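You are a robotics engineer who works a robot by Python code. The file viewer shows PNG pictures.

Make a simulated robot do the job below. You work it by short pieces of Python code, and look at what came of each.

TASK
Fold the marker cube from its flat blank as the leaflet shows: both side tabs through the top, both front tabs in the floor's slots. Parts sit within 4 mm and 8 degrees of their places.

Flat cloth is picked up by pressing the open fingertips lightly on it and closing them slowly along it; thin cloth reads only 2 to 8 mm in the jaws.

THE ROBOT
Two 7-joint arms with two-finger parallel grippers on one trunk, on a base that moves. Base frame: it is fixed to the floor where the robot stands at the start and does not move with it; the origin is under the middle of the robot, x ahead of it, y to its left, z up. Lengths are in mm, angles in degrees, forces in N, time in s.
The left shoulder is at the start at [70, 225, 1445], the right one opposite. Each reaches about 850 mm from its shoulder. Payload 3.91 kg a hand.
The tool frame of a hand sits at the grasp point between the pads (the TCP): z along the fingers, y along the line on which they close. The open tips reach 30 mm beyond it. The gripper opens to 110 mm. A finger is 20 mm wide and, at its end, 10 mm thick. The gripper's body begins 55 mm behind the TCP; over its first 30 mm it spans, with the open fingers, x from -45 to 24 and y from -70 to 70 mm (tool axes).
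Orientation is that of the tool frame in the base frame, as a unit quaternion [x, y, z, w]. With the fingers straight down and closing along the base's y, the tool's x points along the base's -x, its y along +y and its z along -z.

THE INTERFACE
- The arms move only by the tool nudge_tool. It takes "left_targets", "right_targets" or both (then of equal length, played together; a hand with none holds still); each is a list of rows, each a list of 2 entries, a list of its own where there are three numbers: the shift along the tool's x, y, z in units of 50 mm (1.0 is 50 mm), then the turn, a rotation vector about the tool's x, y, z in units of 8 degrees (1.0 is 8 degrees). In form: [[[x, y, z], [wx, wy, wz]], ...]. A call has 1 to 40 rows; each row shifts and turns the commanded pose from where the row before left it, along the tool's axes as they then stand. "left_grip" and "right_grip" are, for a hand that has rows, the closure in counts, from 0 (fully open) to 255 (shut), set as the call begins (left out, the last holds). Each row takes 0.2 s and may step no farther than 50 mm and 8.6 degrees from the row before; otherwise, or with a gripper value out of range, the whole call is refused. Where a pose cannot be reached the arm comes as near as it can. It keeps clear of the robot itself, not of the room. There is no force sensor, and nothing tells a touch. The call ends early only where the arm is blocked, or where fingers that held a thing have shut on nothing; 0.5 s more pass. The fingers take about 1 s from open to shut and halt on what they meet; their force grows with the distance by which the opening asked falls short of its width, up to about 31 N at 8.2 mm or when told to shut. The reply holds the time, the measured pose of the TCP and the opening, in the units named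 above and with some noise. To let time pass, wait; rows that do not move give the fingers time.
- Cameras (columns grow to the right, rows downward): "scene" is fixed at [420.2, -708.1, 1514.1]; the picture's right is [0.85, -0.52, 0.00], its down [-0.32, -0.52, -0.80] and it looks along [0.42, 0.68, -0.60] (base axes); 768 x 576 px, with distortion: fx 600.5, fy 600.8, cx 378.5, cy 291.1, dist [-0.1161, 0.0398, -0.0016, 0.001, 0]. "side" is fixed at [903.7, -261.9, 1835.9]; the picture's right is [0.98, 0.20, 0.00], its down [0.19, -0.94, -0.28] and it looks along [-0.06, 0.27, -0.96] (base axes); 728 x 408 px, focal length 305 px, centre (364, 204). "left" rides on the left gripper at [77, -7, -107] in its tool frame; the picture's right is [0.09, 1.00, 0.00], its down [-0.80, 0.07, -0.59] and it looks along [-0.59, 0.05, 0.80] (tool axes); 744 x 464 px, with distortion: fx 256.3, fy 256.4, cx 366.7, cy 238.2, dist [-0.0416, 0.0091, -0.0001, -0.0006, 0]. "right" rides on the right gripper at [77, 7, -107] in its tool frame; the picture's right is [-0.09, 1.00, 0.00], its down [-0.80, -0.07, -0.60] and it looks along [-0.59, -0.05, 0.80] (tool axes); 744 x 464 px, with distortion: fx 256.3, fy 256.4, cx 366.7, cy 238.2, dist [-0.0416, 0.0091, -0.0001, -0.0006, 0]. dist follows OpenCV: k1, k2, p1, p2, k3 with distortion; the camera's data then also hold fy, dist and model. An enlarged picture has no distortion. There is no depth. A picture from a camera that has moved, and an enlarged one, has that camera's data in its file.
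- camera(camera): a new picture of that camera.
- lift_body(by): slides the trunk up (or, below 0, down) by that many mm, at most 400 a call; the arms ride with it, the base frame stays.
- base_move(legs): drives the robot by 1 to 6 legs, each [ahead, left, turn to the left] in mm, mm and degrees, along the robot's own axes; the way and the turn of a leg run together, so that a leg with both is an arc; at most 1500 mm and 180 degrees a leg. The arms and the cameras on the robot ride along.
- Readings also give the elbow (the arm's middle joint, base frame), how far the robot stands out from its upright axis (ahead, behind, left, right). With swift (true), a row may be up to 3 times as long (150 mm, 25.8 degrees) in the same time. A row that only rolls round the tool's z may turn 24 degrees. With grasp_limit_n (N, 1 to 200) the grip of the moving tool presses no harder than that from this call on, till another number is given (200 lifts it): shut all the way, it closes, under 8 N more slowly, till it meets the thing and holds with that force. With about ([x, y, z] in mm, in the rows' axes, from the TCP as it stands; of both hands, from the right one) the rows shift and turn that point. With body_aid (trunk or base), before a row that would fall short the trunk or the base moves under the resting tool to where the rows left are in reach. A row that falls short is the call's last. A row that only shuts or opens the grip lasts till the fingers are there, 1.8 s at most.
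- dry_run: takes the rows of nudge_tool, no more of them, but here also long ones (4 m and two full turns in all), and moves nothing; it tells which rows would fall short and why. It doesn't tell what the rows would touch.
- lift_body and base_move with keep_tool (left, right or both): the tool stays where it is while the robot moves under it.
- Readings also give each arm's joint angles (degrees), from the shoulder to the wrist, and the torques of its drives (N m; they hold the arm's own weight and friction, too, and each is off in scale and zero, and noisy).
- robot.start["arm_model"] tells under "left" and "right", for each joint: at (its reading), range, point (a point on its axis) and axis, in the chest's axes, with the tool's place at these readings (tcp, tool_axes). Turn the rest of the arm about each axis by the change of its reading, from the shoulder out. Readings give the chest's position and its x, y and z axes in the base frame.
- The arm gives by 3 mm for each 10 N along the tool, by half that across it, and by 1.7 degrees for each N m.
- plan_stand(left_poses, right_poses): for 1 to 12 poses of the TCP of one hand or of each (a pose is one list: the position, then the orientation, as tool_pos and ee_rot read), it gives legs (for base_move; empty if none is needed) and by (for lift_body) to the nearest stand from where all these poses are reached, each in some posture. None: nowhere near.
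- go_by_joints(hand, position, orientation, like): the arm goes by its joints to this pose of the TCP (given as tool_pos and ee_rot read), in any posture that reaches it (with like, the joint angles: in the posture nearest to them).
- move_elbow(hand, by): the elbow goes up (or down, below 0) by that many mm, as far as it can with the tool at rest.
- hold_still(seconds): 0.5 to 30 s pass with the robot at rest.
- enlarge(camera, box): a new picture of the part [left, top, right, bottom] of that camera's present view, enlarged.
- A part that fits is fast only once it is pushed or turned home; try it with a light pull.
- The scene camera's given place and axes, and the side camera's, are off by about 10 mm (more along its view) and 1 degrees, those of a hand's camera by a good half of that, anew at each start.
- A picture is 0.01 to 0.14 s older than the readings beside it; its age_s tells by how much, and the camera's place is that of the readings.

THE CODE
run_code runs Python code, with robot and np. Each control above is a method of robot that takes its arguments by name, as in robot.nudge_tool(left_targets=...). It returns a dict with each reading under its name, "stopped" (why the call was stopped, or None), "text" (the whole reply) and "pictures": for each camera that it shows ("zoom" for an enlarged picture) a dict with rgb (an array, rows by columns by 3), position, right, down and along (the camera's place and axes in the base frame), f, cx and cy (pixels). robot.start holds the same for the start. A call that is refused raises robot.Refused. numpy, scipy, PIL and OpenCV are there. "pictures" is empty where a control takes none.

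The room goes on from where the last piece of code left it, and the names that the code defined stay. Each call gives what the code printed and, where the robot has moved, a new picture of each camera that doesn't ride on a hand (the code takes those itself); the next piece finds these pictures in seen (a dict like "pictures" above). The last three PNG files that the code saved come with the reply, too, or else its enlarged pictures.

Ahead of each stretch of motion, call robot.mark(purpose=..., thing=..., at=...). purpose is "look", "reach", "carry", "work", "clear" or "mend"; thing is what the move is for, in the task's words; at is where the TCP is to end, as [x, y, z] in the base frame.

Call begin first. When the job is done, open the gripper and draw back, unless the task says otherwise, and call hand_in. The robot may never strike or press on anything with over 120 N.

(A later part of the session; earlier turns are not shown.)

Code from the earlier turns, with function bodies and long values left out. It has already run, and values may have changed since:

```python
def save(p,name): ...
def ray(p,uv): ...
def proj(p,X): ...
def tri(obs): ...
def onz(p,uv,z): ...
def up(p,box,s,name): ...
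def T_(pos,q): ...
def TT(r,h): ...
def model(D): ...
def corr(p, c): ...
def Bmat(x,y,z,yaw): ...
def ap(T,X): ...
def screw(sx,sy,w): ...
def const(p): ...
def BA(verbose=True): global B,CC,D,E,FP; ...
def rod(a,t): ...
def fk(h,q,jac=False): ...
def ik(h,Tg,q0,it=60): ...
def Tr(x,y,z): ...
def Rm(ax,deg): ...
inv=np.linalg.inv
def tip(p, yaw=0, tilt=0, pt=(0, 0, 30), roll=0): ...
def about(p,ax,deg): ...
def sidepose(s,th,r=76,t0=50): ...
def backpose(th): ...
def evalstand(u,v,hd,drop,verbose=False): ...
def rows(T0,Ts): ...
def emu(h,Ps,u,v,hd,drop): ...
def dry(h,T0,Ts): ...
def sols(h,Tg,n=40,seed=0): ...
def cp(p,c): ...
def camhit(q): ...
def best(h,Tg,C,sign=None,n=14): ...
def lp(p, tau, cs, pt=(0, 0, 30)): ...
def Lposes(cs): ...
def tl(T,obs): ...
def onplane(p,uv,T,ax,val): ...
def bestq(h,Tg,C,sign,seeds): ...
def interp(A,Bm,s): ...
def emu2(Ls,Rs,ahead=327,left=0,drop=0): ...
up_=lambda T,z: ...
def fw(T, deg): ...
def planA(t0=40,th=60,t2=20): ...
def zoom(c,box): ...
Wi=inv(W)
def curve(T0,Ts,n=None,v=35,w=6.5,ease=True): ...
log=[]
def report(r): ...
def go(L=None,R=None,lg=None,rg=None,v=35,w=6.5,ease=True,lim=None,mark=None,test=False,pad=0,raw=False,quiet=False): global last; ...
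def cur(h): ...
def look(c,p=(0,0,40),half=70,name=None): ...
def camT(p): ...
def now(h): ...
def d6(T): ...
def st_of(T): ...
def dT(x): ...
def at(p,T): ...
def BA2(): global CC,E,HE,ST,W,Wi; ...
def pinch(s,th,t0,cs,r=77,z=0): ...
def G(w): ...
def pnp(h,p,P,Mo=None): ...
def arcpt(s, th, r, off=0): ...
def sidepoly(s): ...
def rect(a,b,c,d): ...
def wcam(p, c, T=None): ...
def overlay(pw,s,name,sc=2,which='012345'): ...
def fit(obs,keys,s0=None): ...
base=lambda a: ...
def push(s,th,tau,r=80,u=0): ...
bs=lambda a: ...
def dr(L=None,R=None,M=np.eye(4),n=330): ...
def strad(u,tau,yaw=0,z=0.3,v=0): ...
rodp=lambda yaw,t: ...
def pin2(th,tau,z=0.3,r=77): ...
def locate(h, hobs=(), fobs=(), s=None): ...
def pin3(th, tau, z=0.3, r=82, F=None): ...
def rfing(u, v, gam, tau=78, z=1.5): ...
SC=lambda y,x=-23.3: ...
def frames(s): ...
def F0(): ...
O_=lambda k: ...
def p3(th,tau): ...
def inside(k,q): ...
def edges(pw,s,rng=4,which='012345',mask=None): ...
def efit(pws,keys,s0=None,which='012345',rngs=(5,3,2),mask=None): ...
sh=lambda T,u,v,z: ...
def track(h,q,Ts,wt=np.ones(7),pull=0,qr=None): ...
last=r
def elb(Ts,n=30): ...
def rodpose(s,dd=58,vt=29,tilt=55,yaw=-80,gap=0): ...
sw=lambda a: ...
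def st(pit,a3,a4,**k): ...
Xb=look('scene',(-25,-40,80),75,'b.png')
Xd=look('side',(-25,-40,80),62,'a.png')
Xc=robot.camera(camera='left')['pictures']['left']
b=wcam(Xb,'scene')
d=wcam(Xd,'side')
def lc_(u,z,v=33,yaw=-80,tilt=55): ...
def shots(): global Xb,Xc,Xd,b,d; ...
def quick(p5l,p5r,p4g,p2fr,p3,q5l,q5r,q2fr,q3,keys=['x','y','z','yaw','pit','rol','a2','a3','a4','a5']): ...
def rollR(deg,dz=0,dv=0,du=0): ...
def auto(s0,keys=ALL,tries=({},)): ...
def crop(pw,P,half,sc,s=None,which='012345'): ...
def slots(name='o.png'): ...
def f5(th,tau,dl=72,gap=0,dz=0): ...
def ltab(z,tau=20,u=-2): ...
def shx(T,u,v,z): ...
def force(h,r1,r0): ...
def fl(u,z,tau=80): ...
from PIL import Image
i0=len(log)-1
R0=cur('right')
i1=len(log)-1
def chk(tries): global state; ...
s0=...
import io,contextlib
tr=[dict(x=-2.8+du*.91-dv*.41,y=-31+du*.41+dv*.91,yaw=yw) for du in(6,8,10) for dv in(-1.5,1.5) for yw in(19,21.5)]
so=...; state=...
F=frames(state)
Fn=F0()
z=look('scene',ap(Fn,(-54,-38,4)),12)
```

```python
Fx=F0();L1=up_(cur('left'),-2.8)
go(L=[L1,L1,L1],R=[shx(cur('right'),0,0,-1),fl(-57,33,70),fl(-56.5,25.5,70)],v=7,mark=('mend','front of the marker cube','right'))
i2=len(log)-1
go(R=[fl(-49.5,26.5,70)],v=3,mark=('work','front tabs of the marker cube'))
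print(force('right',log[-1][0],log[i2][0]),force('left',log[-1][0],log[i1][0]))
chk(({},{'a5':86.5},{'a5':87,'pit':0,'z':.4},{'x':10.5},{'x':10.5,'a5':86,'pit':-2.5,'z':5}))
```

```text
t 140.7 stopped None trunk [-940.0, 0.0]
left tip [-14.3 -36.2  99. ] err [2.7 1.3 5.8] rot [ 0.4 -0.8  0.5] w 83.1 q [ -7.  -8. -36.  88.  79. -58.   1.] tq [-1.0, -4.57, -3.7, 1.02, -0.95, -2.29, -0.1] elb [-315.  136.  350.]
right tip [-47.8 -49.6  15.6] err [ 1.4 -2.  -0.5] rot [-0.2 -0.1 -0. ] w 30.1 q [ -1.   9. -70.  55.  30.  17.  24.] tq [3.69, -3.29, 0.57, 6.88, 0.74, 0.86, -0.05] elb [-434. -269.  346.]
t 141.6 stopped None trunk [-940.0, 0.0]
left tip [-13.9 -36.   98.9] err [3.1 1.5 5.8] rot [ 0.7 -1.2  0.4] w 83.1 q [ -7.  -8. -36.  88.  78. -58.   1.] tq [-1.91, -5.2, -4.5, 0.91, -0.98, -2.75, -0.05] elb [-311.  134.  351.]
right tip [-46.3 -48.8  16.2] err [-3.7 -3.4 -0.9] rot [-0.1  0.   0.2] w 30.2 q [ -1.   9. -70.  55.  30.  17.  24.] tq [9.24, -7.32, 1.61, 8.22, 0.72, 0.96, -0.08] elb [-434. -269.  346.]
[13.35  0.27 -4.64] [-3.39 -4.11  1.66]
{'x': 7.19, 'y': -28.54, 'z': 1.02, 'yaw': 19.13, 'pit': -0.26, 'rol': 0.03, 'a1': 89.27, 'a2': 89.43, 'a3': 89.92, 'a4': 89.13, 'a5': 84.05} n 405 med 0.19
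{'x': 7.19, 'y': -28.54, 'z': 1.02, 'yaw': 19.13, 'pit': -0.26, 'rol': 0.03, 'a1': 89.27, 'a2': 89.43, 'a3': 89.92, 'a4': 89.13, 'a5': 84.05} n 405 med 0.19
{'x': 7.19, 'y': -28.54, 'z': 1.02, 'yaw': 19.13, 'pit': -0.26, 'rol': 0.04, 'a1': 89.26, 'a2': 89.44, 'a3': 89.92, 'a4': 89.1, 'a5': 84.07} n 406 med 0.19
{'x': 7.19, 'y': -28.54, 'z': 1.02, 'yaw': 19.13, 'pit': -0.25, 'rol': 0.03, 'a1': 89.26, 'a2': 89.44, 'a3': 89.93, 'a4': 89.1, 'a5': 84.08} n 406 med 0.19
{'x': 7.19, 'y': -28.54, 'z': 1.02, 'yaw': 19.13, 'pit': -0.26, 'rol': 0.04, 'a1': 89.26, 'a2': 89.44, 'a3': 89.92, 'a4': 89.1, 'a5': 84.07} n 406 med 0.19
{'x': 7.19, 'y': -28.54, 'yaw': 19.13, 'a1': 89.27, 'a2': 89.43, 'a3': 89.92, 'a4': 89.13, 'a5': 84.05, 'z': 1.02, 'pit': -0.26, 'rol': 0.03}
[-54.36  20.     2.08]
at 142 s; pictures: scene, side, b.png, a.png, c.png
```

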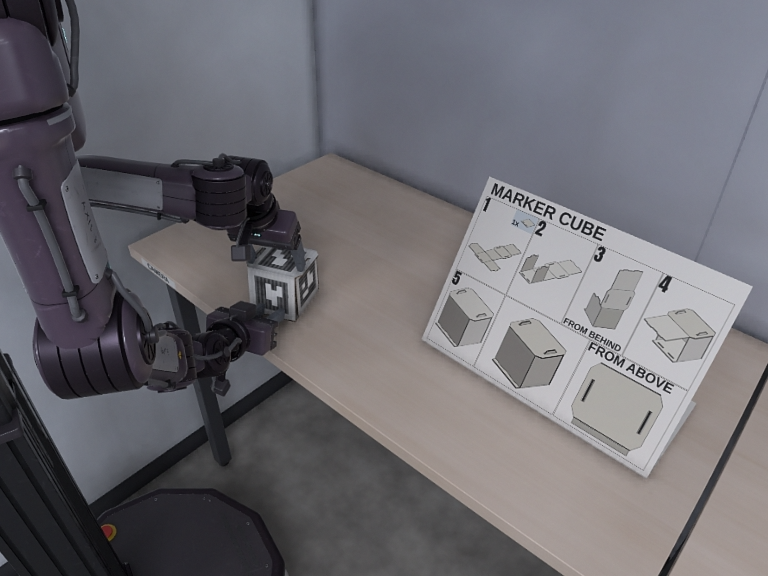

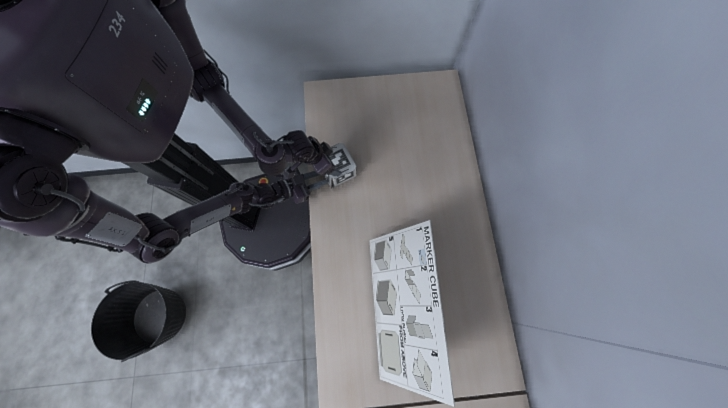

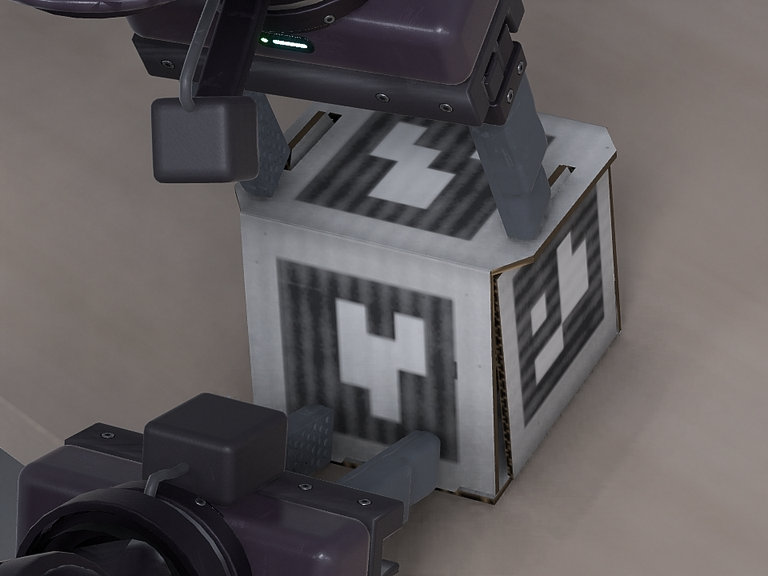

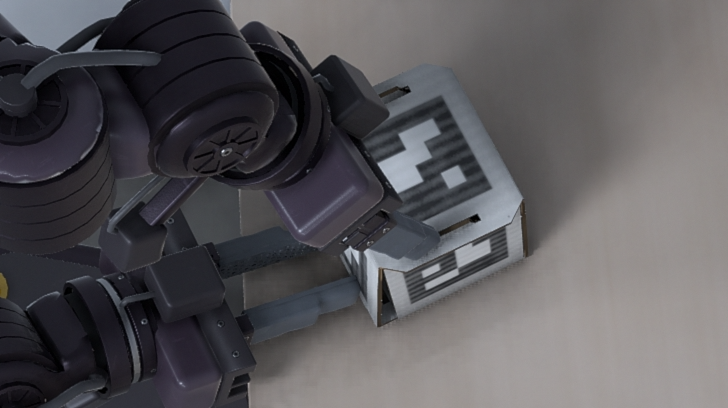

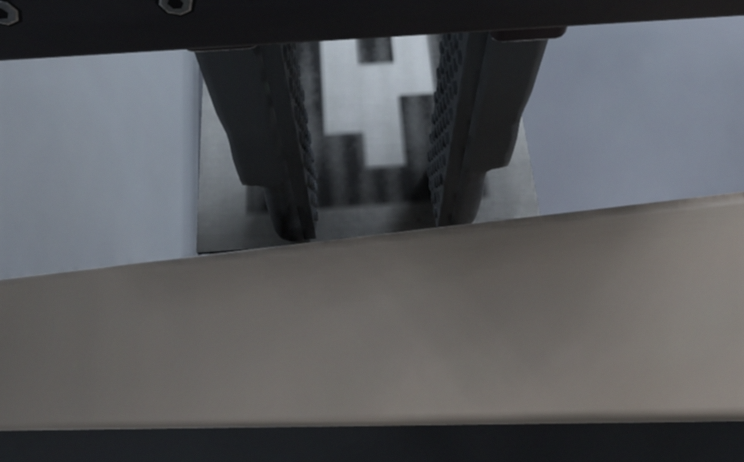

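```python
go(R=[fl(-48,32,70)],v=2.5,mark=('work','front tabs of the marker cube'))
print(force('right',log[-1][0],log[i2][0]),force('left',log[-1][0],log[i1][0]))
chk(({},{'a5':86.5},{'a5':88,'pit':0,'z':.4},{'x':10.5},{'x':10.5,'a5':86,'pit':-1.5,'z':3}))
```

```text
t 142.6 stopped None trunk [-940.0, 0.0]
left tip [-12.6 -36.3  98.3] err [4.4 1.2 5.2] rot [ 0.7 -1.   0.4] w 83.1 q [ -7.  -8. -36.  88.  79. -58.   1.] tq [-2.27, -5.46, -4.83, 1.11, -1.0, -2.86, -0.04] elb [-311.  134.  351.]
right tip [-47.4 -46.8  18. ] err [-6.2 -1.9 -4.6] rot [-0.5  0.9  0.2] w 30.0 q [ -1.  10. -70.  57.  29.  15.  23.] tq [11.01, -8.82, 1.64, 12.22, 1.53, 2.4, -0.05] elb [-430. -273.  347.]
[11.78  0.44  3.88] [-4.25 -4.2   2.26]
{'x': 7.21, 'y': -28.57, 'z': 0.18, 'yaw': 19.12, 'pit': 0.23, 'rol': 0.02, 'a1': 89.25, 'a2': 89.44, 'a3': 89.93, 'a4': 89.09, 'a5': 84.13} n 411 med 0.2
{'x': 7.21, 'y': -28.57, 'z': 0.18, 'yaw': 19.12, 'pit': 0.23, 'rol': 0.02, 'a1': 89.25, 'a2': 89.44, 'a3': 89.93, 'a4': 89.09, 'a5': 84.13} n 411 med 0.2
{'x': 7.21, 'y': -28.57, 'z': 0.18, 'yaw': 19.12, 'pit': 0.23, 'rol': 0.02, 'a1': 89.25, 'a2': 89.44, 'a3': 89.93, 'a4': 89.09, 'a5': 84.13} n 411 med 0.2
{'x': 7.21, 'y': -28.57, 'z': 0.18, 'yaw': 19.12, 'pit': 0.23, 'rol': 0.02, 'a1': 89.25, 'a2': 89.44, 'a3': 89.93, 'a4': 89.09, 'a5': 84.13} n 411 med 0.2
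{'x': 7.22, 'y': -28.61, 'z': 0.22, 'yaw': 19.08, 'pit': 0.2, 'rol': -0.05, 'a1': 89.29, 'a2': 89.36, 'a3': 89.93, 'a4': 89.32, 'a5': 91.01} n 370 med 0.21
{'x': 7.21, 'y': -28.57, 'yaw': 19.12, 'a1': 89.25, 'a2': 89.44, 'a3': 89.93, 'a4': 89.09, 'a5': 84.13, 'z': 0.18, 'pit': 0.23, 'rol': 0.02}
[-54.29  20.     2.11]
at 143 s; pictures: scene, side, b.png, a.png, c.png
```

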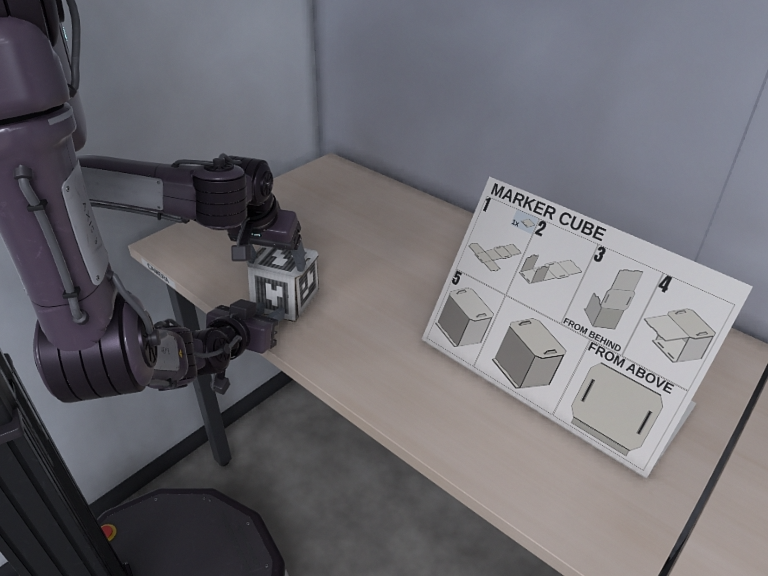

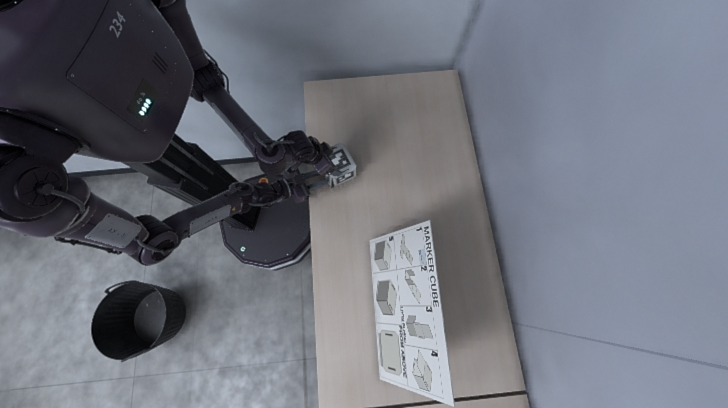

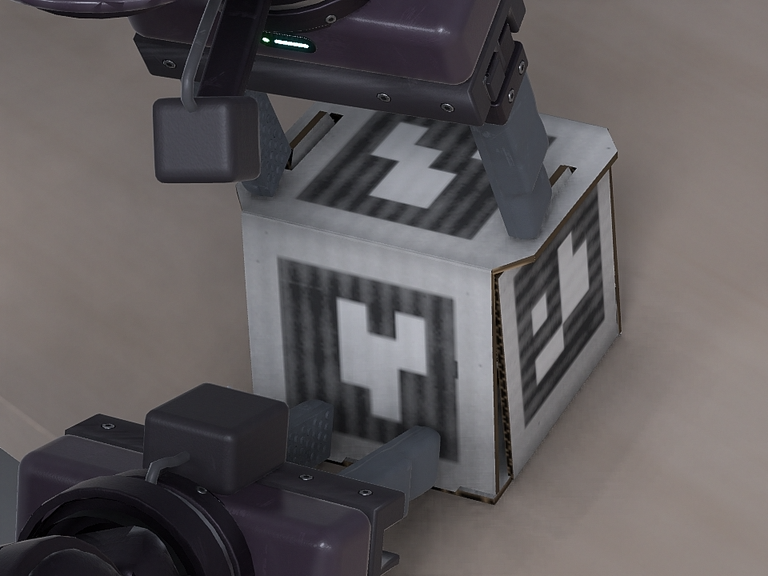

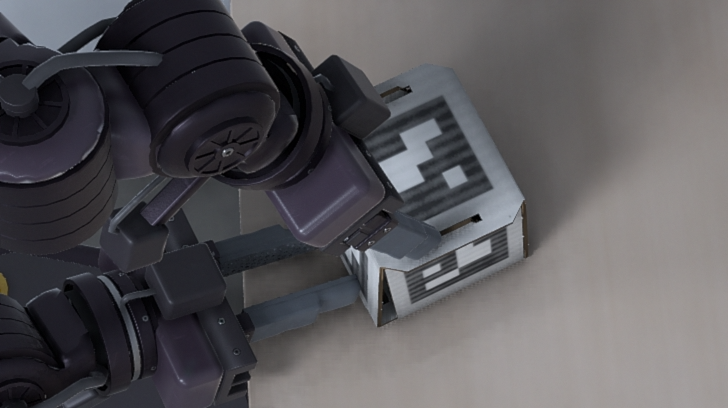

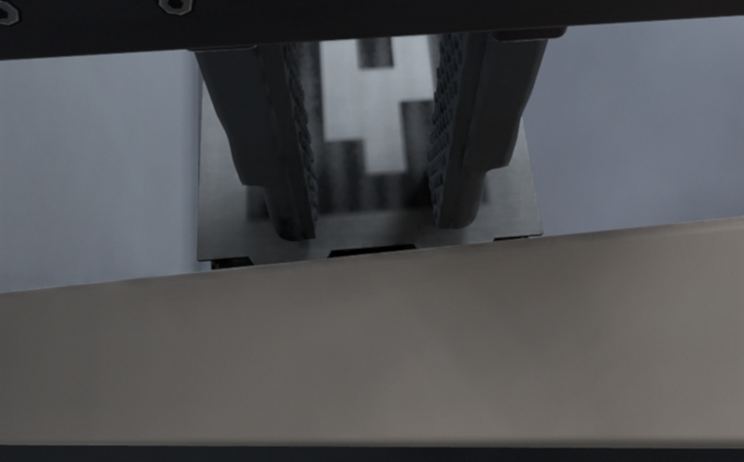

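```python
go(L=[up_(cur('left'),2.2)],R=[fl(-46,33.5,70)],v=1.5,mark=('work','front tabs of the marker cube','right'))
print(force('right',log[-1][0],log[i2][0]),force('left',log[-1][0],log[i1][0]))
chk(({},{'a5':86.5},{'a5':88,'pit':0,'z':.4},{'x':10.5},{'x':13},{'x':10.5,'a5':86,'pit':-1.5,'z':3}))
```

```text
t 143.6 stopped None trunk [-940.0, 0.0]
left tip [-13.3 -37.3  99. ] err [3.7 0.2 3.7] rot [ 0.2 -1.2  0.3] w 83.1 q [ -7.  -8. -36.  89.  78. -58.   1.] tq [-2.38, -3.7, -3.43, 1.41, -0.3, -2.31, -0.13] elb [-314.  135.  350.]
right tip [-44.6 -48.5  20.3] err [-5.3 -4.2 -3.8] rot [-0.3  0.8  0. ] w 30.0 q [ -1.  10. -70.  57.  29.  15.  23.] tq [10.38, -8.81, 1.42, 10.95, 1.19, 2.12, -0.01] elb [-432. -276.  347.]
[12.22  0.9   1.66] [-2.74 -0.29  4.62]
{'x': 11.52, 'y': -28.72, 'z': 6.98, 'yaw': 19.01, 'pit': -3.61, 'rol': 0.02, 'a1': 89.29, 'a2': 89.41, 'a3': 89.93, 'a4': 89.1, 'a5': 84.17} n 411 med 0.25
{'x': 11.52, 'y': -28.72, 'z': 6.98, 'yaw': 19.01, 'pit': -3.61, 'rol': 0.02, 'a1': 89.29, 'a2': 89.41, 'a3': 89.93, 'a4': 89.1, 'a5': 84.17} n 411 med 0.25
{'x': 11.52, 'y': -28.72, 'z': 6.98, 'yaw': 19.01, 'pit': -3.61, 'rol': 0.02, 'a1': 89.29, 'a2': 89.41, 'a3': 89.93, 'a4': 89.1, 'a5': 84.17} n 411 med 0.25
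{'x': 11.52, 'y': -28.72, 'z': 6.98, 'yaw': 19.01, 'pit': -3.61, 'rol': 0.02, 'a1': 89.29, 'a2': 89.41, 'a3': 89.93, 'a4': 89.1, 'a5': 84.17} n 411 med 0.25
{'x': 11.52, 'y': -28.72, 'z': 6.98, 'yaw': 19.01, 'pit': -3.61, 'rol': 0.02, 'a1': 89.29, 'a2': 89.41, 'a3': 89.93, 'a4': 89.1, 'a5': 84.17} n 411 med 0.25
{'x': 11.52, 'y': -28.72, 'z': 6.98, 'yaw': 19.01, 'pit': -3.61, 'rol': 0.02, 'a1': 89.29, 'a2': 89.41, 'a3': 89.93, 'a4': 89.1, 'a5': 84.17} n 411 med 0.25
{'x': 11.52, 'y': -28.72, 'yaw': 19.01, 'a1': 89.29, 'a2': 89.41, 'a3': 89.93, 'a4': 89.1, 'a5': 84.17, 'z': 6.98, 'pit': -3.61, 'rol': 0.02}
[-54.21  20.     2.09]
at 144 s; pictures: scene, side, b.png, a.png, c.png
```

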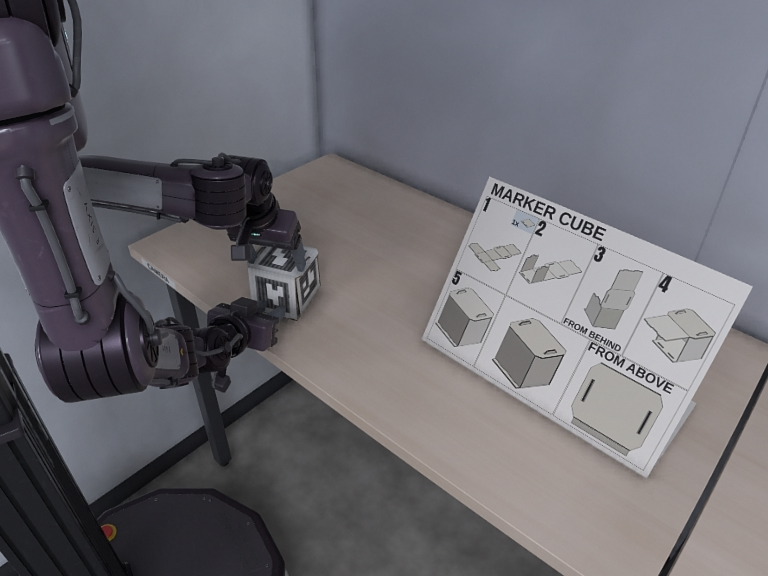

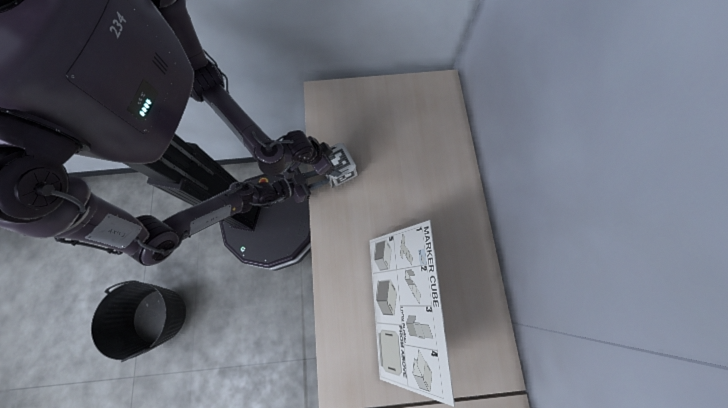

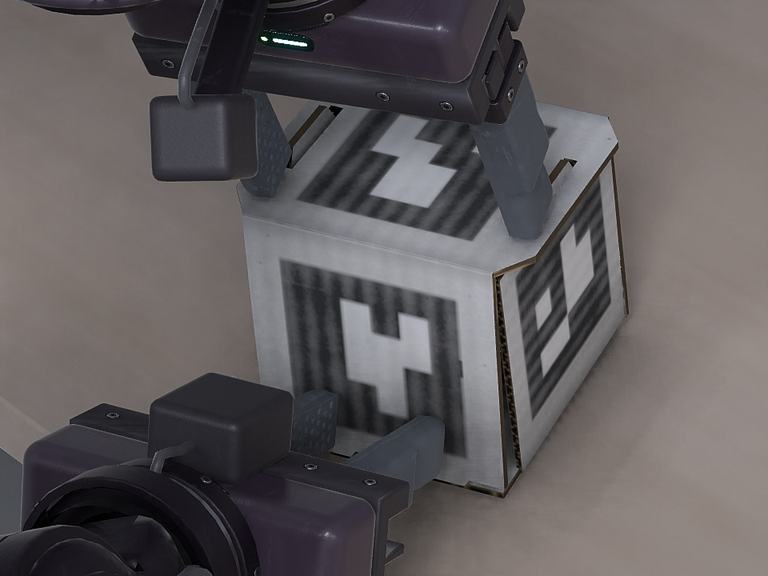

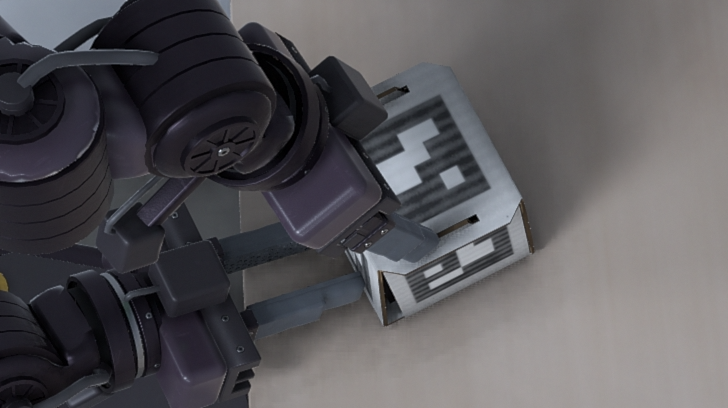

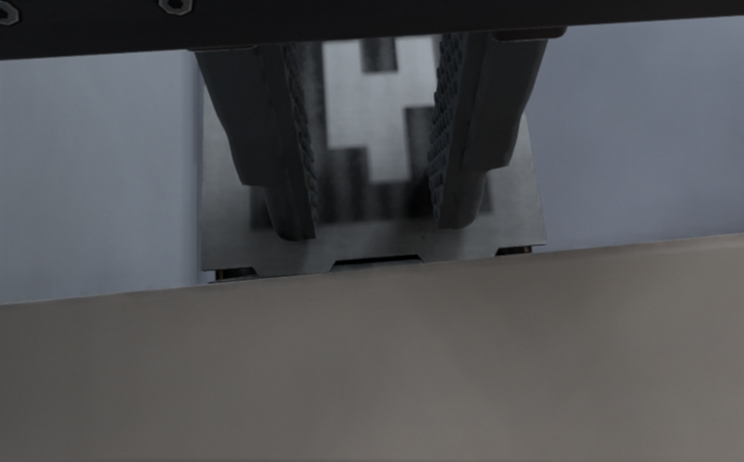

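```python
Fx=F0()
print(ap(inv(Fx)@cur('left'),(10,0,30)),ap(inv(Fx)@Wi@TT(last,'left'),(10,0,30)),ap(inv(Fx)@cur('right'),(-10,0,30)),ap(inv(Fx)@Wi@TT(last,'right'),(-10,0,30)))
L0=cur('left');R0=cur('right')
go(L=[shx(L0,1,0,-2),shx(L0,8,0,-2.2)],R=[shx(R0,-4,0,-1.5),shx(R0,-5.5,0,-3)],lg=G(60),v=3,mark=('mend','top of the marker cube','left'))
print(force('right',log[-1][0],log[i2][0]),force('left',log[-1][0],log[i1][0]))
chk(({},{'pit':0,'z':.4},{'pit':-1.8,'z':3.6},{'x':14,'pit':0,'z':.4},{'x':9,'pit':0,'z':.4}))
print(ap(inv(F0())@Wi@TT(last,'left'),[(10,30,30),(10,-30,30)]))
```

```text
[-39.17   0.08  91.9 ] [-35.55  -1.01  95.4 ] [-49.68   1.85  33.5 ] [-55.92  -0.43  29.67]
t 145.4 stopped None trunk [-940.0, 0.0]
left tip [-12.  -37.   97.5] err [-2.6 -2.1  4.3] rot [-0.1  0.2  0.3] w 61.0 q [ -6.  -8. -35.  88.  78. -60.   0.] tq [3.58, -1.28, -0.67, 2.49, -0.8, 0.06, -0.22] elb [-311.  133.  347.]
right tip [-43.8 -46.   22.5] err [0.7 0.  1.4] rot [-0.1  0.   0.1] w 30.0 q [ -1.   9. -70.  56.  29.  16.  23.] tq [4.66, -3.93, 0.52, 6.6, 0.66, 0.72, -0.05] elb [-432. -273.  347.]
[ 2.63  0.14 -1.77] [ 9.33 -2.27  3.68]
{'x': 14.43, 'y': -21.4, 'z': 6.51, 'yaw': 20.14, 'pit': -5.51, 'rol': 2.04, 'a1': 91.08, 'a2': 86.93, 'a3': 86.42, 'a4': 91.52, 'a5': 80.29} n 220 med 0.42
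{'x': 13.78, 'y': -29.8, 'z': 0.31, 'yaw': 18.48, 'pit': 0.12, 'rol': 0.12, 'a1': 89.28, 'a2': 89.47, 'a3': 89.9, 'a4': 88.99, 'a5': 84.0} n 426 med 0.19
{'x': 13.78, 'y': -29.8, 'z': 0.31, 'yaw': 18.48, 'pit': 0.12, 'rol': 0.12, 'a1': 89.28, 'a2': 89.47, 'a3': 89.9, 'a4': 88.99, 'a5': 84.0} n 426 med 0.19
{'x': 13.78, 'y': -29.8, 'z': 0.31, 'yaw': 18.48, 'pit': 0.12, 'rol': 0.12, 'a1': 89.28, 'a2': 89.47, 'a3': 89.9, 'a4': 88.99, 'a5': 84.0} n 428 med 0.19
{'x': 14.19, 'y': -23.32, 'z': -7.51, 'yaw': 19.4, 'pit': -0.36, 'rol': 0.79, 'a1': 88.52, 'a2': 89.9, 'a3': 90.1, 'a4': 86.94, 'a5': 85.0} n 260 med 0.33
{'x': 13.78, 'y': -29.8, 'yaw': 18.48, 'a1': 89.28, 'a2': 89.47, 'a3': 89.9, 'a4': 88.99, 'a5': 84.0, 'z': 0.31, 'pit': 0.12, 'rol': 0.12}
[-54.64  20.     2.35]
[[-39.43  30.12  94.08]
 [-32.78 -29.51  94.07]]
at 145 s; pictures: scene, side, b.png, a.png, c.png
```

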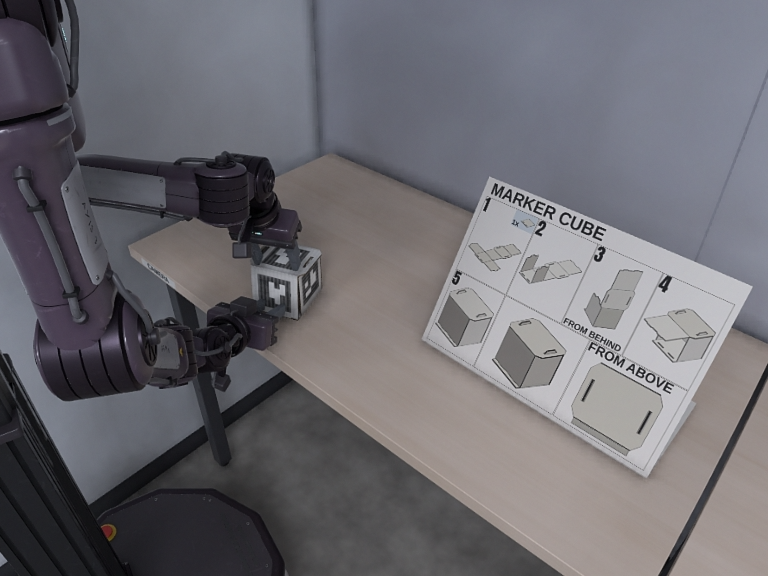

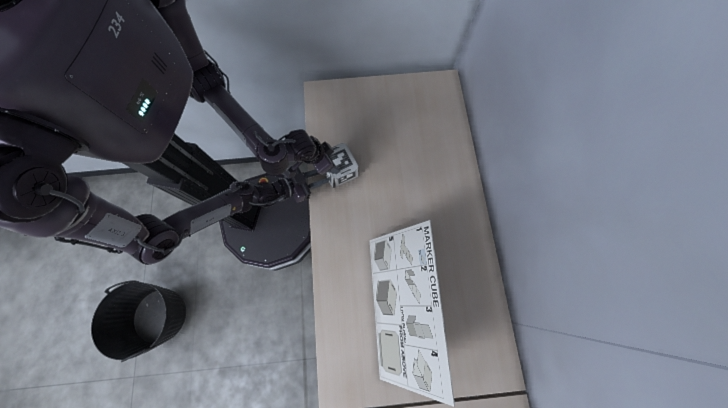

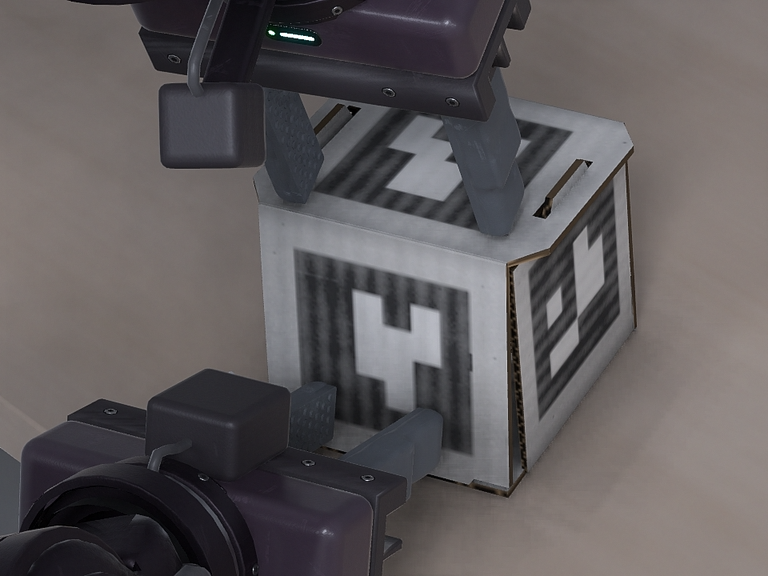

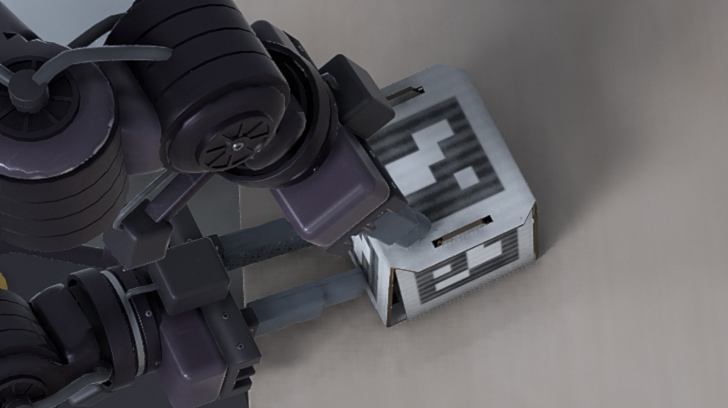

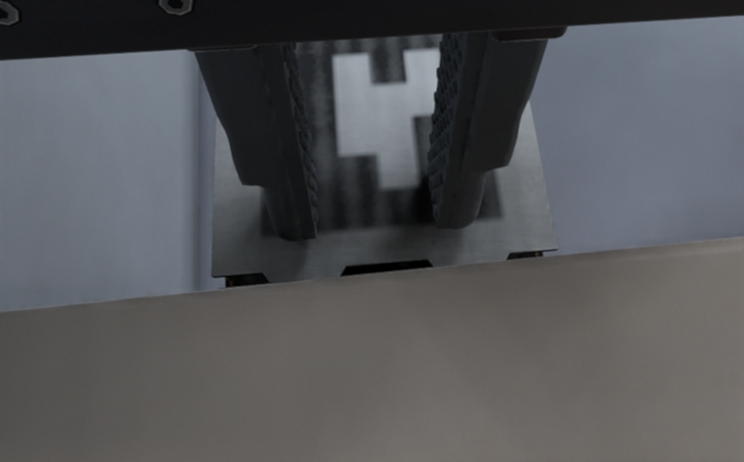

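```python
Fx=F0();L0=cur('left')
go(L=[shx(L0,7,0,-.1),shx(L0,18,0,-.3),shx(L0,28,0,-.5),shx(L0,33,0,-.6)],lg=G(13),raw=True,mark=('mend','top of the marker cube','left'))
print(force('right',log[-1][0],log[i2][0]),force('left',log[-1][0],log[i1][0]))
with contextlib.redirect_stdout(io.StringIO()) as so: chk([{'x':13.8+k*.95,'y':-29.8+k*.32} for k in range(0,34,3)])
print(so.getvalue()[-2500:])
print(ap(inv(F0())@Wi@TT(last,'left'),[(10,7,30),(10,-7,30)]))
```

```text
t 146.6 stopped None trunk [-940.0, 0.0]
left tip [ 17.6 -27.3  97.9] err [-4.2 -2.8  5.4] rot [-0.2 -0.1  0.1] w 14.1 q [ -4.  -7. -31.  87.  74. -61.   2.] tq [3.57, 0.59, 0.43, 2.8, -0.53, 0.36, -0.3] elb [-297.  138.  352.]
right tip [-43.5 -47.5  21.2] err [ 1.  -1.4  0.1] rot [0.  0.  0.1] w 30.0 q [ -1.   9. -70.  56.  29.  16.  23.] tq [4.21, -3.47, 0.34, 7.14, 0.71, 0.81, -0.02] elb [-432. -273.  347.]
[ 0.99  0.19 -0.46] [11.15 -0.52  3.25]
{'x': 7.65, 'y': -33.65, 'z': -0.76, 'yaw': 18.84, 'pit': 3.19, 'rol': -0.54, 'a1': 84.98, 'a2': 88.61, 'a3': 88.76, 'a4': 91.33, 'a5': 87.53} n 88 med 0.53
{'x': 13.84, 'y': -30.43, 'z': -0.67, 'yaw': 18.48, 'pit': -1.0, 'rol': -0.52, 'a1': 85.61, 'a2': 88.22, 'a3': 86.64, 'a4': 91.36, 'a5': 83.24} n 96 med 0.49
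{'x': 18.79, 'y': -29.84, 'z': -4.03, 'yaw': 18.05, 'pit': 3.22, 'rol': -1.77, 'a1': 88.7, 'a2': 90.72, 'a3': 90.23, 'a4': 91.95, 'a5': 79.86} n 126 med 0.56
{'x': 23.8, 'y': -25.09, 'z': -4.41, 'yaw': 19.53, 'pit': 1.97, 'rol': 0.11, 'a1': 86.05, 'a2': 88.25, 'a3': 92.4, 'a4': 85.91, 'a5': 89.5} n 135 med 0.49
{'x': 21.27, 'y': -31.56, 'z': 5.42, 'yaw': 17.14, 'pit': 4.1, 'rol': -0.46, 'a1': 85.29, 'a2': 88.43, 'a3': 93.74, 'a4': 91.8, 'a5': 87.17} n 136 med 0.8
{'x': 31.09, 'y': -24.25, 'z': -0.16, 'yaw': 18.1, 'pit': -2.24, 'rol': -0.38, 'a1': 86.01, 'a2': 88.31, 'a3': 87.12, 'a4': 91.12, 'a5': 80.85} n 164 med 0.51
{'x': 30.33, 'y': -25.43, 'z': -2.94, 'yaw': 19.07, 'pit': -0.72, 'rol': -0.69, 'a1': 86.62, 'a2': 88.93, 'a3': 88.01, 'a4': 87.79, 'a5': 87.11} n 166 med 0.6
{'x': 30.09, 'y': -23.43, 'z': -3.58, 'yaw': 19.36, 'pit': 3.07, 'rol': 0.04, 'a1': 320.44, 'a2': 87.67, 'a3': 91.65, 'a4': 88.79, 'a5': 87.9} n 198 med 0.49
{'x': 37.88, 'y': -18.6, 'z': 2.08, 'yaw': 20.74, 'pit': -4.43, 'rol': 2.1, 'a1': 712.78, 'a2': 89.61, 'a3': 86.34, 'a4': 88.74, 'a5': 85.0} n 155 med 0.5
{'x': 38.37, 'y': -23.75, 'z': 2.45, 'yaw': 17.36, 'pit': 2.25, 'rol': -0.35, 'a1': -535.57, 'a2': 90.01, 'a3': 91.39, 'a4': 90.7, 'a5': 85.45} n 188 med 0.58
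{'x': 41.68, 'y': -21.79, 'z': 0.73, 'yaw': 18.1, 'pit': 1.23, 'rol': -0.41, 'a1': 80975.23, 'a2': 91.71, 'a3': 90.69, 'a4': 90.12, 'a5': 82.51} n 169 med 0.35
{'x': 44.88, 'y': -19.22, 'z': -1.15, 'yaw': 18.87, 'pit': 0.24, 'rol': 0.4, 'a1': 90.54, 'a2': 88.42, 'a3': 92.69, 'a4': 84.3, 'a5': 85.94} n 163 med 0.37
{'x': 30.09, 'y': -23.43, 'yaw': 19.36, 'a1': 320.44, 'a2': 87.67, 'a3': 91.65, 'a4': 88.79, 'a5': 87.9, 'z': -3.58, 'pit': 3.07, 'rol': 0.04}
[-48.74  20.    -0.63]

[[-23.01   6.6   94.45]
 [-21.71  -7.34  94.5 ]]
at 147 s; pictures: scene, side, b.png, a.png, c.png
```

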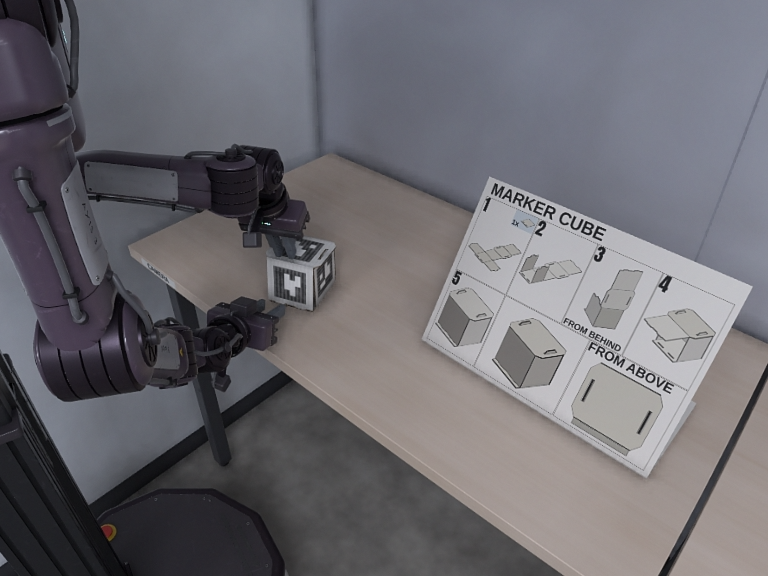

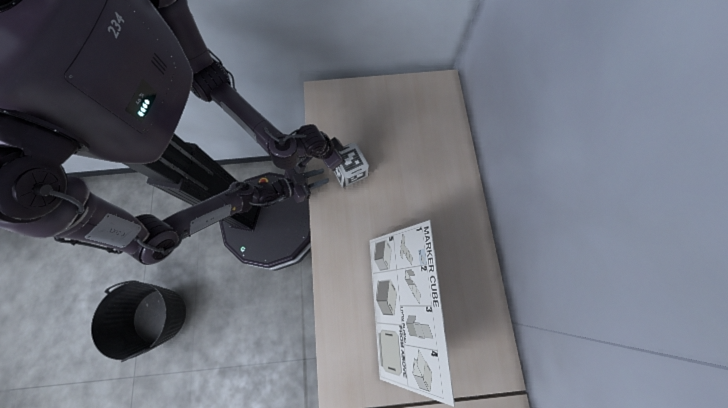

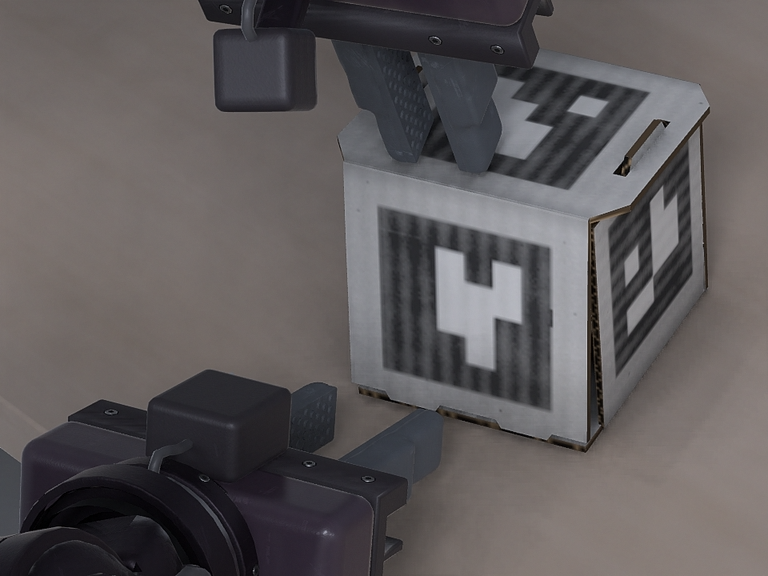

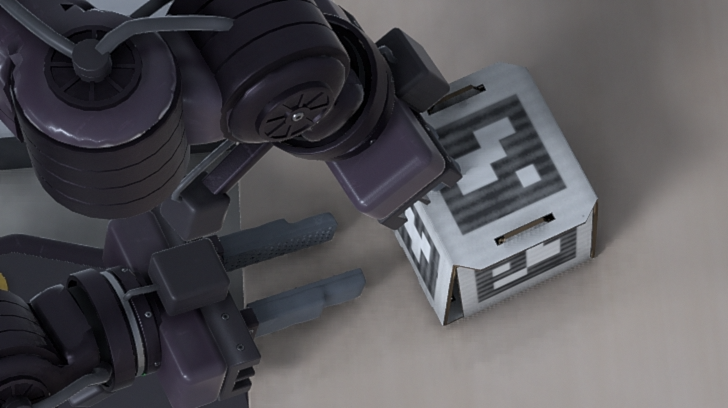

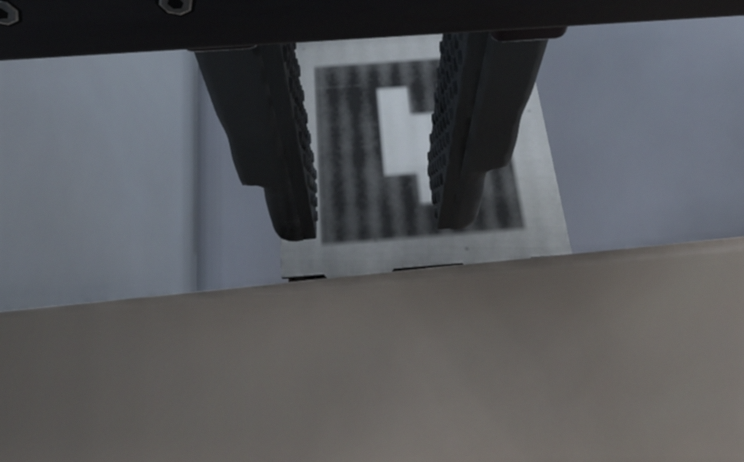

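```python
def shots():
    global b,d,Xb,Xd,Xc
    p=(state['x']-15,state['y']-5,60)
    Xb=look('scene',p,66,'b.png');Xd=look('side',p,58,'a.png')
    b=wcam(Xb,'scene');d=wcam(Xd,'side')
sgood={'x': 48, 'y': -33, 'yaw': 19, 'a1': 89.28, 'a2': 89.47, 'a3': 89.9, 'a4': 88.99, 'a5': 84.0, 'z': 0.31, 'pit': 0.12, 'rol': 0.12}
state=dict(sgood);shots()
def refit(s0,tries):
    with contextlib.redirect_stdout(io.StringIO()):
        s=auto(s0,keys=['x','y','yaw'],tries=tries);s=auto(s)
    n=sum(len(edges(p,s,1.5)) for p in(b,d));print(n,{k:round(float(v),2) for k,v in s.items()})
    F=frames(s);print('tab',ap(inv(F['0'])@F['5'],(316.4,20,3)));return s
state=refit(sgood,[{'x':x,'y':y,'yaw':w} for x in(43,47,51) for y in(-38,-34,-30) for w in(17,21)])
print(ap(inv(F0())@Wi@TT(last,'left'),[(10,7,30),(10,-7,30)]))
overlay(b,state,'a.png',sc=1)
z=look('scene',ap(F0(),(-54,-25,4)),16);Image.fromarray(np.ascontiguousarray((np.clip(z['rgb'].astype(float)*1.6,0,255)).astype(np.uint8))).save('b.png')
z=look('scene',ap(F0(),(-54,25,4)),16);Image.fromarray(np.ascontiguousarray((np.clip(z['rgb'].astype(float)*1.6,0,255)).astype(np.uint8))).save('c.png')
```

```text
459 {'x': 48.22, 'y': -33.88, 'yaw': 18.34, 'a1': 89.29, 'a2': 89.43, 'a3': 89.48, 'a4': 89.55, 'a5': 83.34, 'z': 0.36, 'pit': 0.19, 'rol': 0.05}
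tab [-54.81  20.     2.23]
[[-37.05  21.82  94.45]
 [-35.51   7.91  94.5 ]]
at 147 s; pictures: a.png, b.png, c.png
```

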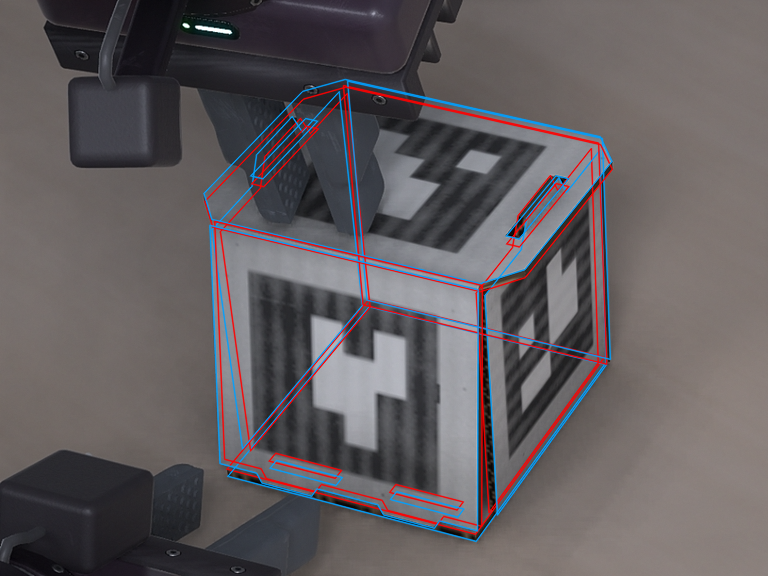

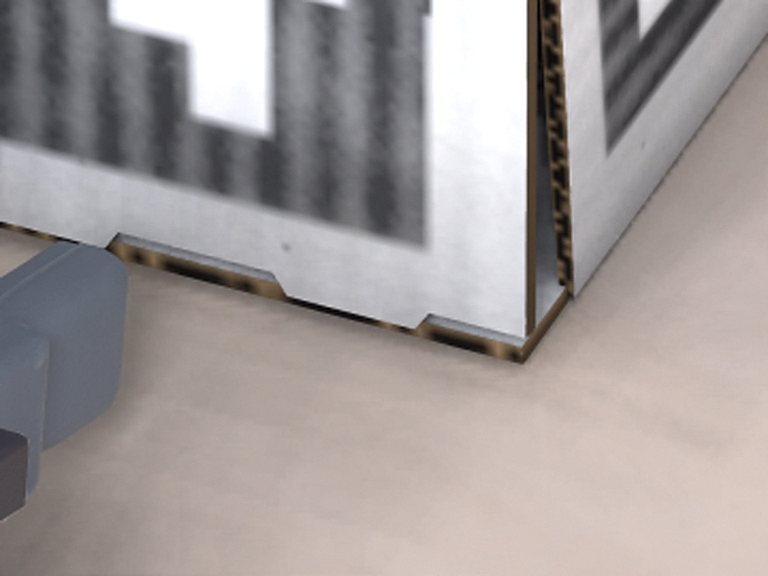

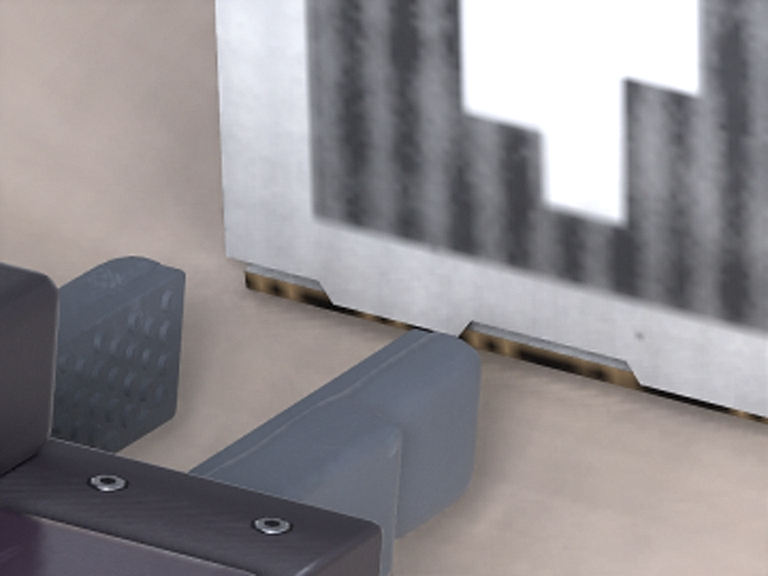

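```python
Fx=F0()
def flv(u,z,tau,v=0): return Fx@tip((u,v,z),0,tau,(-10,0,30))
def lstep(pB,yaw,roll,w,tau=20,piv=-1):
    # finger B (piv=-1) or A (piv=+1) contact kept at pB (box frame); roll>0 lifts A
    return Fx@Tr(*pB)@Rm('z',yaw)@Rm('x',roll)@tip((0,0,0),0,tau,(8,piv*(w/2+5),30))
L0=cur('left');pB=ap(inv(Fx)@L0,(8,-32.5,30));print(pB,(inv(lstep(pB,6.2,0,55))@L0).round(3))
pB=pB+[-3,0,0]
Ts=[lstep(pB,0,4,55),lstep(pB,-25,5,55),lstep(pB,-50,4,55),lstep(pB,-50,-3,55)]
go(L=Ts,test=True);print(elb(Ts))
go(L=[shx(L0,-3,0,0)]*2,R=[flv(-72,29,63,9),flv(-58,27,58,8)],test=True)
go(L=Ts,R=[flv(-58,27,58,8)]*3+[flv(-42,32,58,8)],test=True);
print([j['range'] for j in robot.start['arm_model']['left']['joints']] if isinstance(robot.start['arm_model']['left'],dict) and 'joints' in robot.start['arm_model']['left'] else robot.start['arm_model']['left'])
```

```text
[-25.99 -15.86  89.78] [[ 1.    0.    0.    0.01]
 [-0.    1.    0.   -0.  ]
 [ 0.   -0.    1.   -0.01]
 [ 0.    0.    0.    1.  ]]
13 every row is in reach
max elbow v 185 max J5 v 30 [-13. -11.  -4.  97.  11. -65. -22.]
None
3 every row is in reach
13 every row is in reach
{'at': [13.54, 7.2, 0.13, 85.78, 37.21, -101.64, -38.46], 'range': [[-66.0, 170.0], [-23.0, 147.0], [-147.0, 147.0], [2.0, 144.0], [-84.0, 84.0], [-115.0, 115.0], [-172.0, 172.0]], 'point': [[65.7, 154.0, 0.5], [65.7, 224.0, 0.5], [86.9, 235.3, -86.2], [155.7, 261.8, -283.8], [440.0, 267.5, -256.2], [497.5, 313.2, -240.8], [497.7, 313.2, -295.8]], 'axis': [[0.0, -1.0, -0.0007], [0.9715, -0.0002, 0.237], [-0.2351, -0.1259, 0.9638], [0.0319, -0.992, -0.1219], [-0.163, -0.1254, 0.9786], [0.6217, -0.7832, 0.0032], [-0.0051, 0.0, 1.0]], 'slides': [False, False, False, False, False, False, False], 'tcp': [498.4, 313.2, -430.7], 'tool_axes': [[-1.0, 0.0003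, -0.0051], [0.0003, 1.0, 0.0], [0.0051, 0.0, -1.0]], 'A': [array([ 0., -1., -0.]), array([ 0.97, -0.  ,  0.24]), array([-0.24, -0.13,  0.96]), array([ 0.03, -0.99, -0.12]), array([-0.16, -0.13,  0.98]), array([ 0.62, -0.78,  0.  ]), array([-0.01,  0.  ,  1.  ])], 'P': array([[  65.7,  154. ,    0.5],
       [  65.7,  224. ,    0.5],
       [  86.9,  235.3,  -86.2],
       [ 155.7,  261.8, -283.8],
       [ 440. ,  267.5, -256.2],
       [ 497.5,  313.2, -240.8],
       [ 497.7,  313.2, -295.8]]), 'rng': array([[ -66.,  170.],
       [ -23.,  147.],
       [-147.,  147.],
       [   2.,  144.],
       [ -84.,   84.],
       [-115.,  115.],
       [-172.,  172.]])}
at 147 s; pictures: scene, side
```

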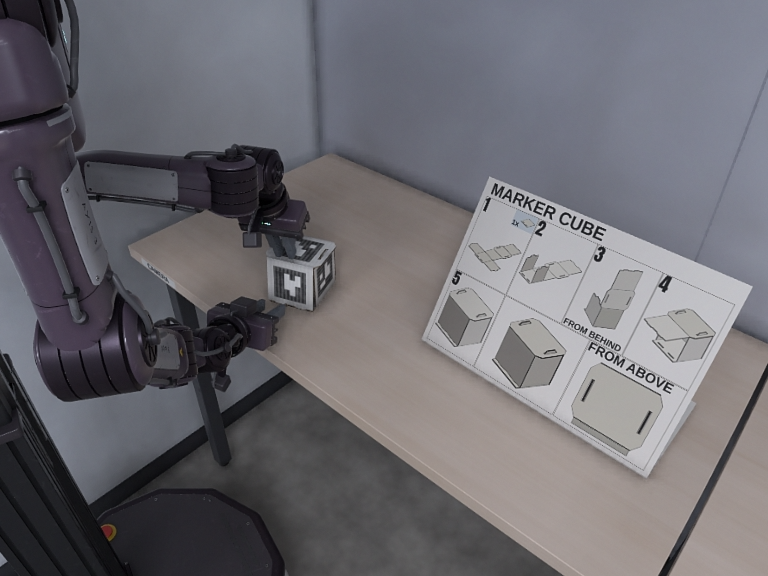

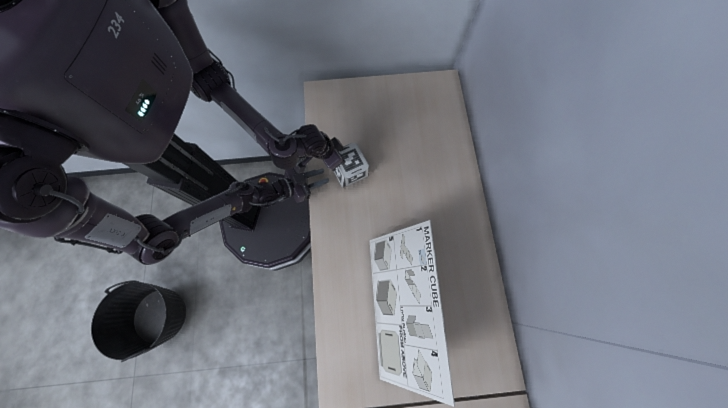

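```python
go(L=[shx(L0,-3,0,0)]*2,R=[flv(-72,29,63,10),flv(-58,27,58,12)],lg=G(50),mark=('mend','front of the marker cube','right'))
sgood=dict(state);state['y']+=10;shots()
state=refit(sgood,[{'x':48.2-k*.36+du,'y':-33.9+k*.93,'yaw':w} for k in range(-20,23,4) for w in(16,20.5) for du in (-1,2)])
print(ap(inv(F0())@Wi@TT(last,'left'),[(8,30,30),(8,-30,30)]),ap(inv(F0())@Wi@TT(last,'right'),[(-10,20,30),(-10,-20,30)]))
```

```text
t 148.3 stopped None trunk [-940.0, 0.0]
left tip [ 20.7 -28.9  97.6] err [ 1.7 -3.5  5.1] rot [-0.5 -0.4 -0. ] w 49.9 q [ -4.  -7. -31.  88.  73. -61.   2.] tq [-0.49, 0.3, 0.01, 1.31, 0.42, -0.8, -0.22] elb [-297.  135.  346.]
right tip [-13.5 -41.5  20.3] err [2.1 0.9 1.8] rot [ 0.1 -0.2  0.2] w 30.0 q [  4.  10. -70.  63.  23.  -4.  23.] tq [5.54, -4.7, 0.99, 7.32, 0.72, 0.77, -0.06] elb [-409. -284.  347.]
437 {'x': 47.91, 'y': -31.16, 'yaw': 18.4, 'a1': 89.26, 'a2': 89.4, 'a3': 89.35, 'a4': 89.73, 'a5': 82.9, 'z': 0.66, 'pit': 0.01, 'rol': -0.59}
tab [-55.22  20.     2.22]
[[-35.74  39.7   94.57]
 [-29.34 -19.95  95.17]] [[-56.34  29.55  28.81]
 [-56.24 -10.45  28.79]]
at 148 s; pictures: scene, side, b.png, a.png
```

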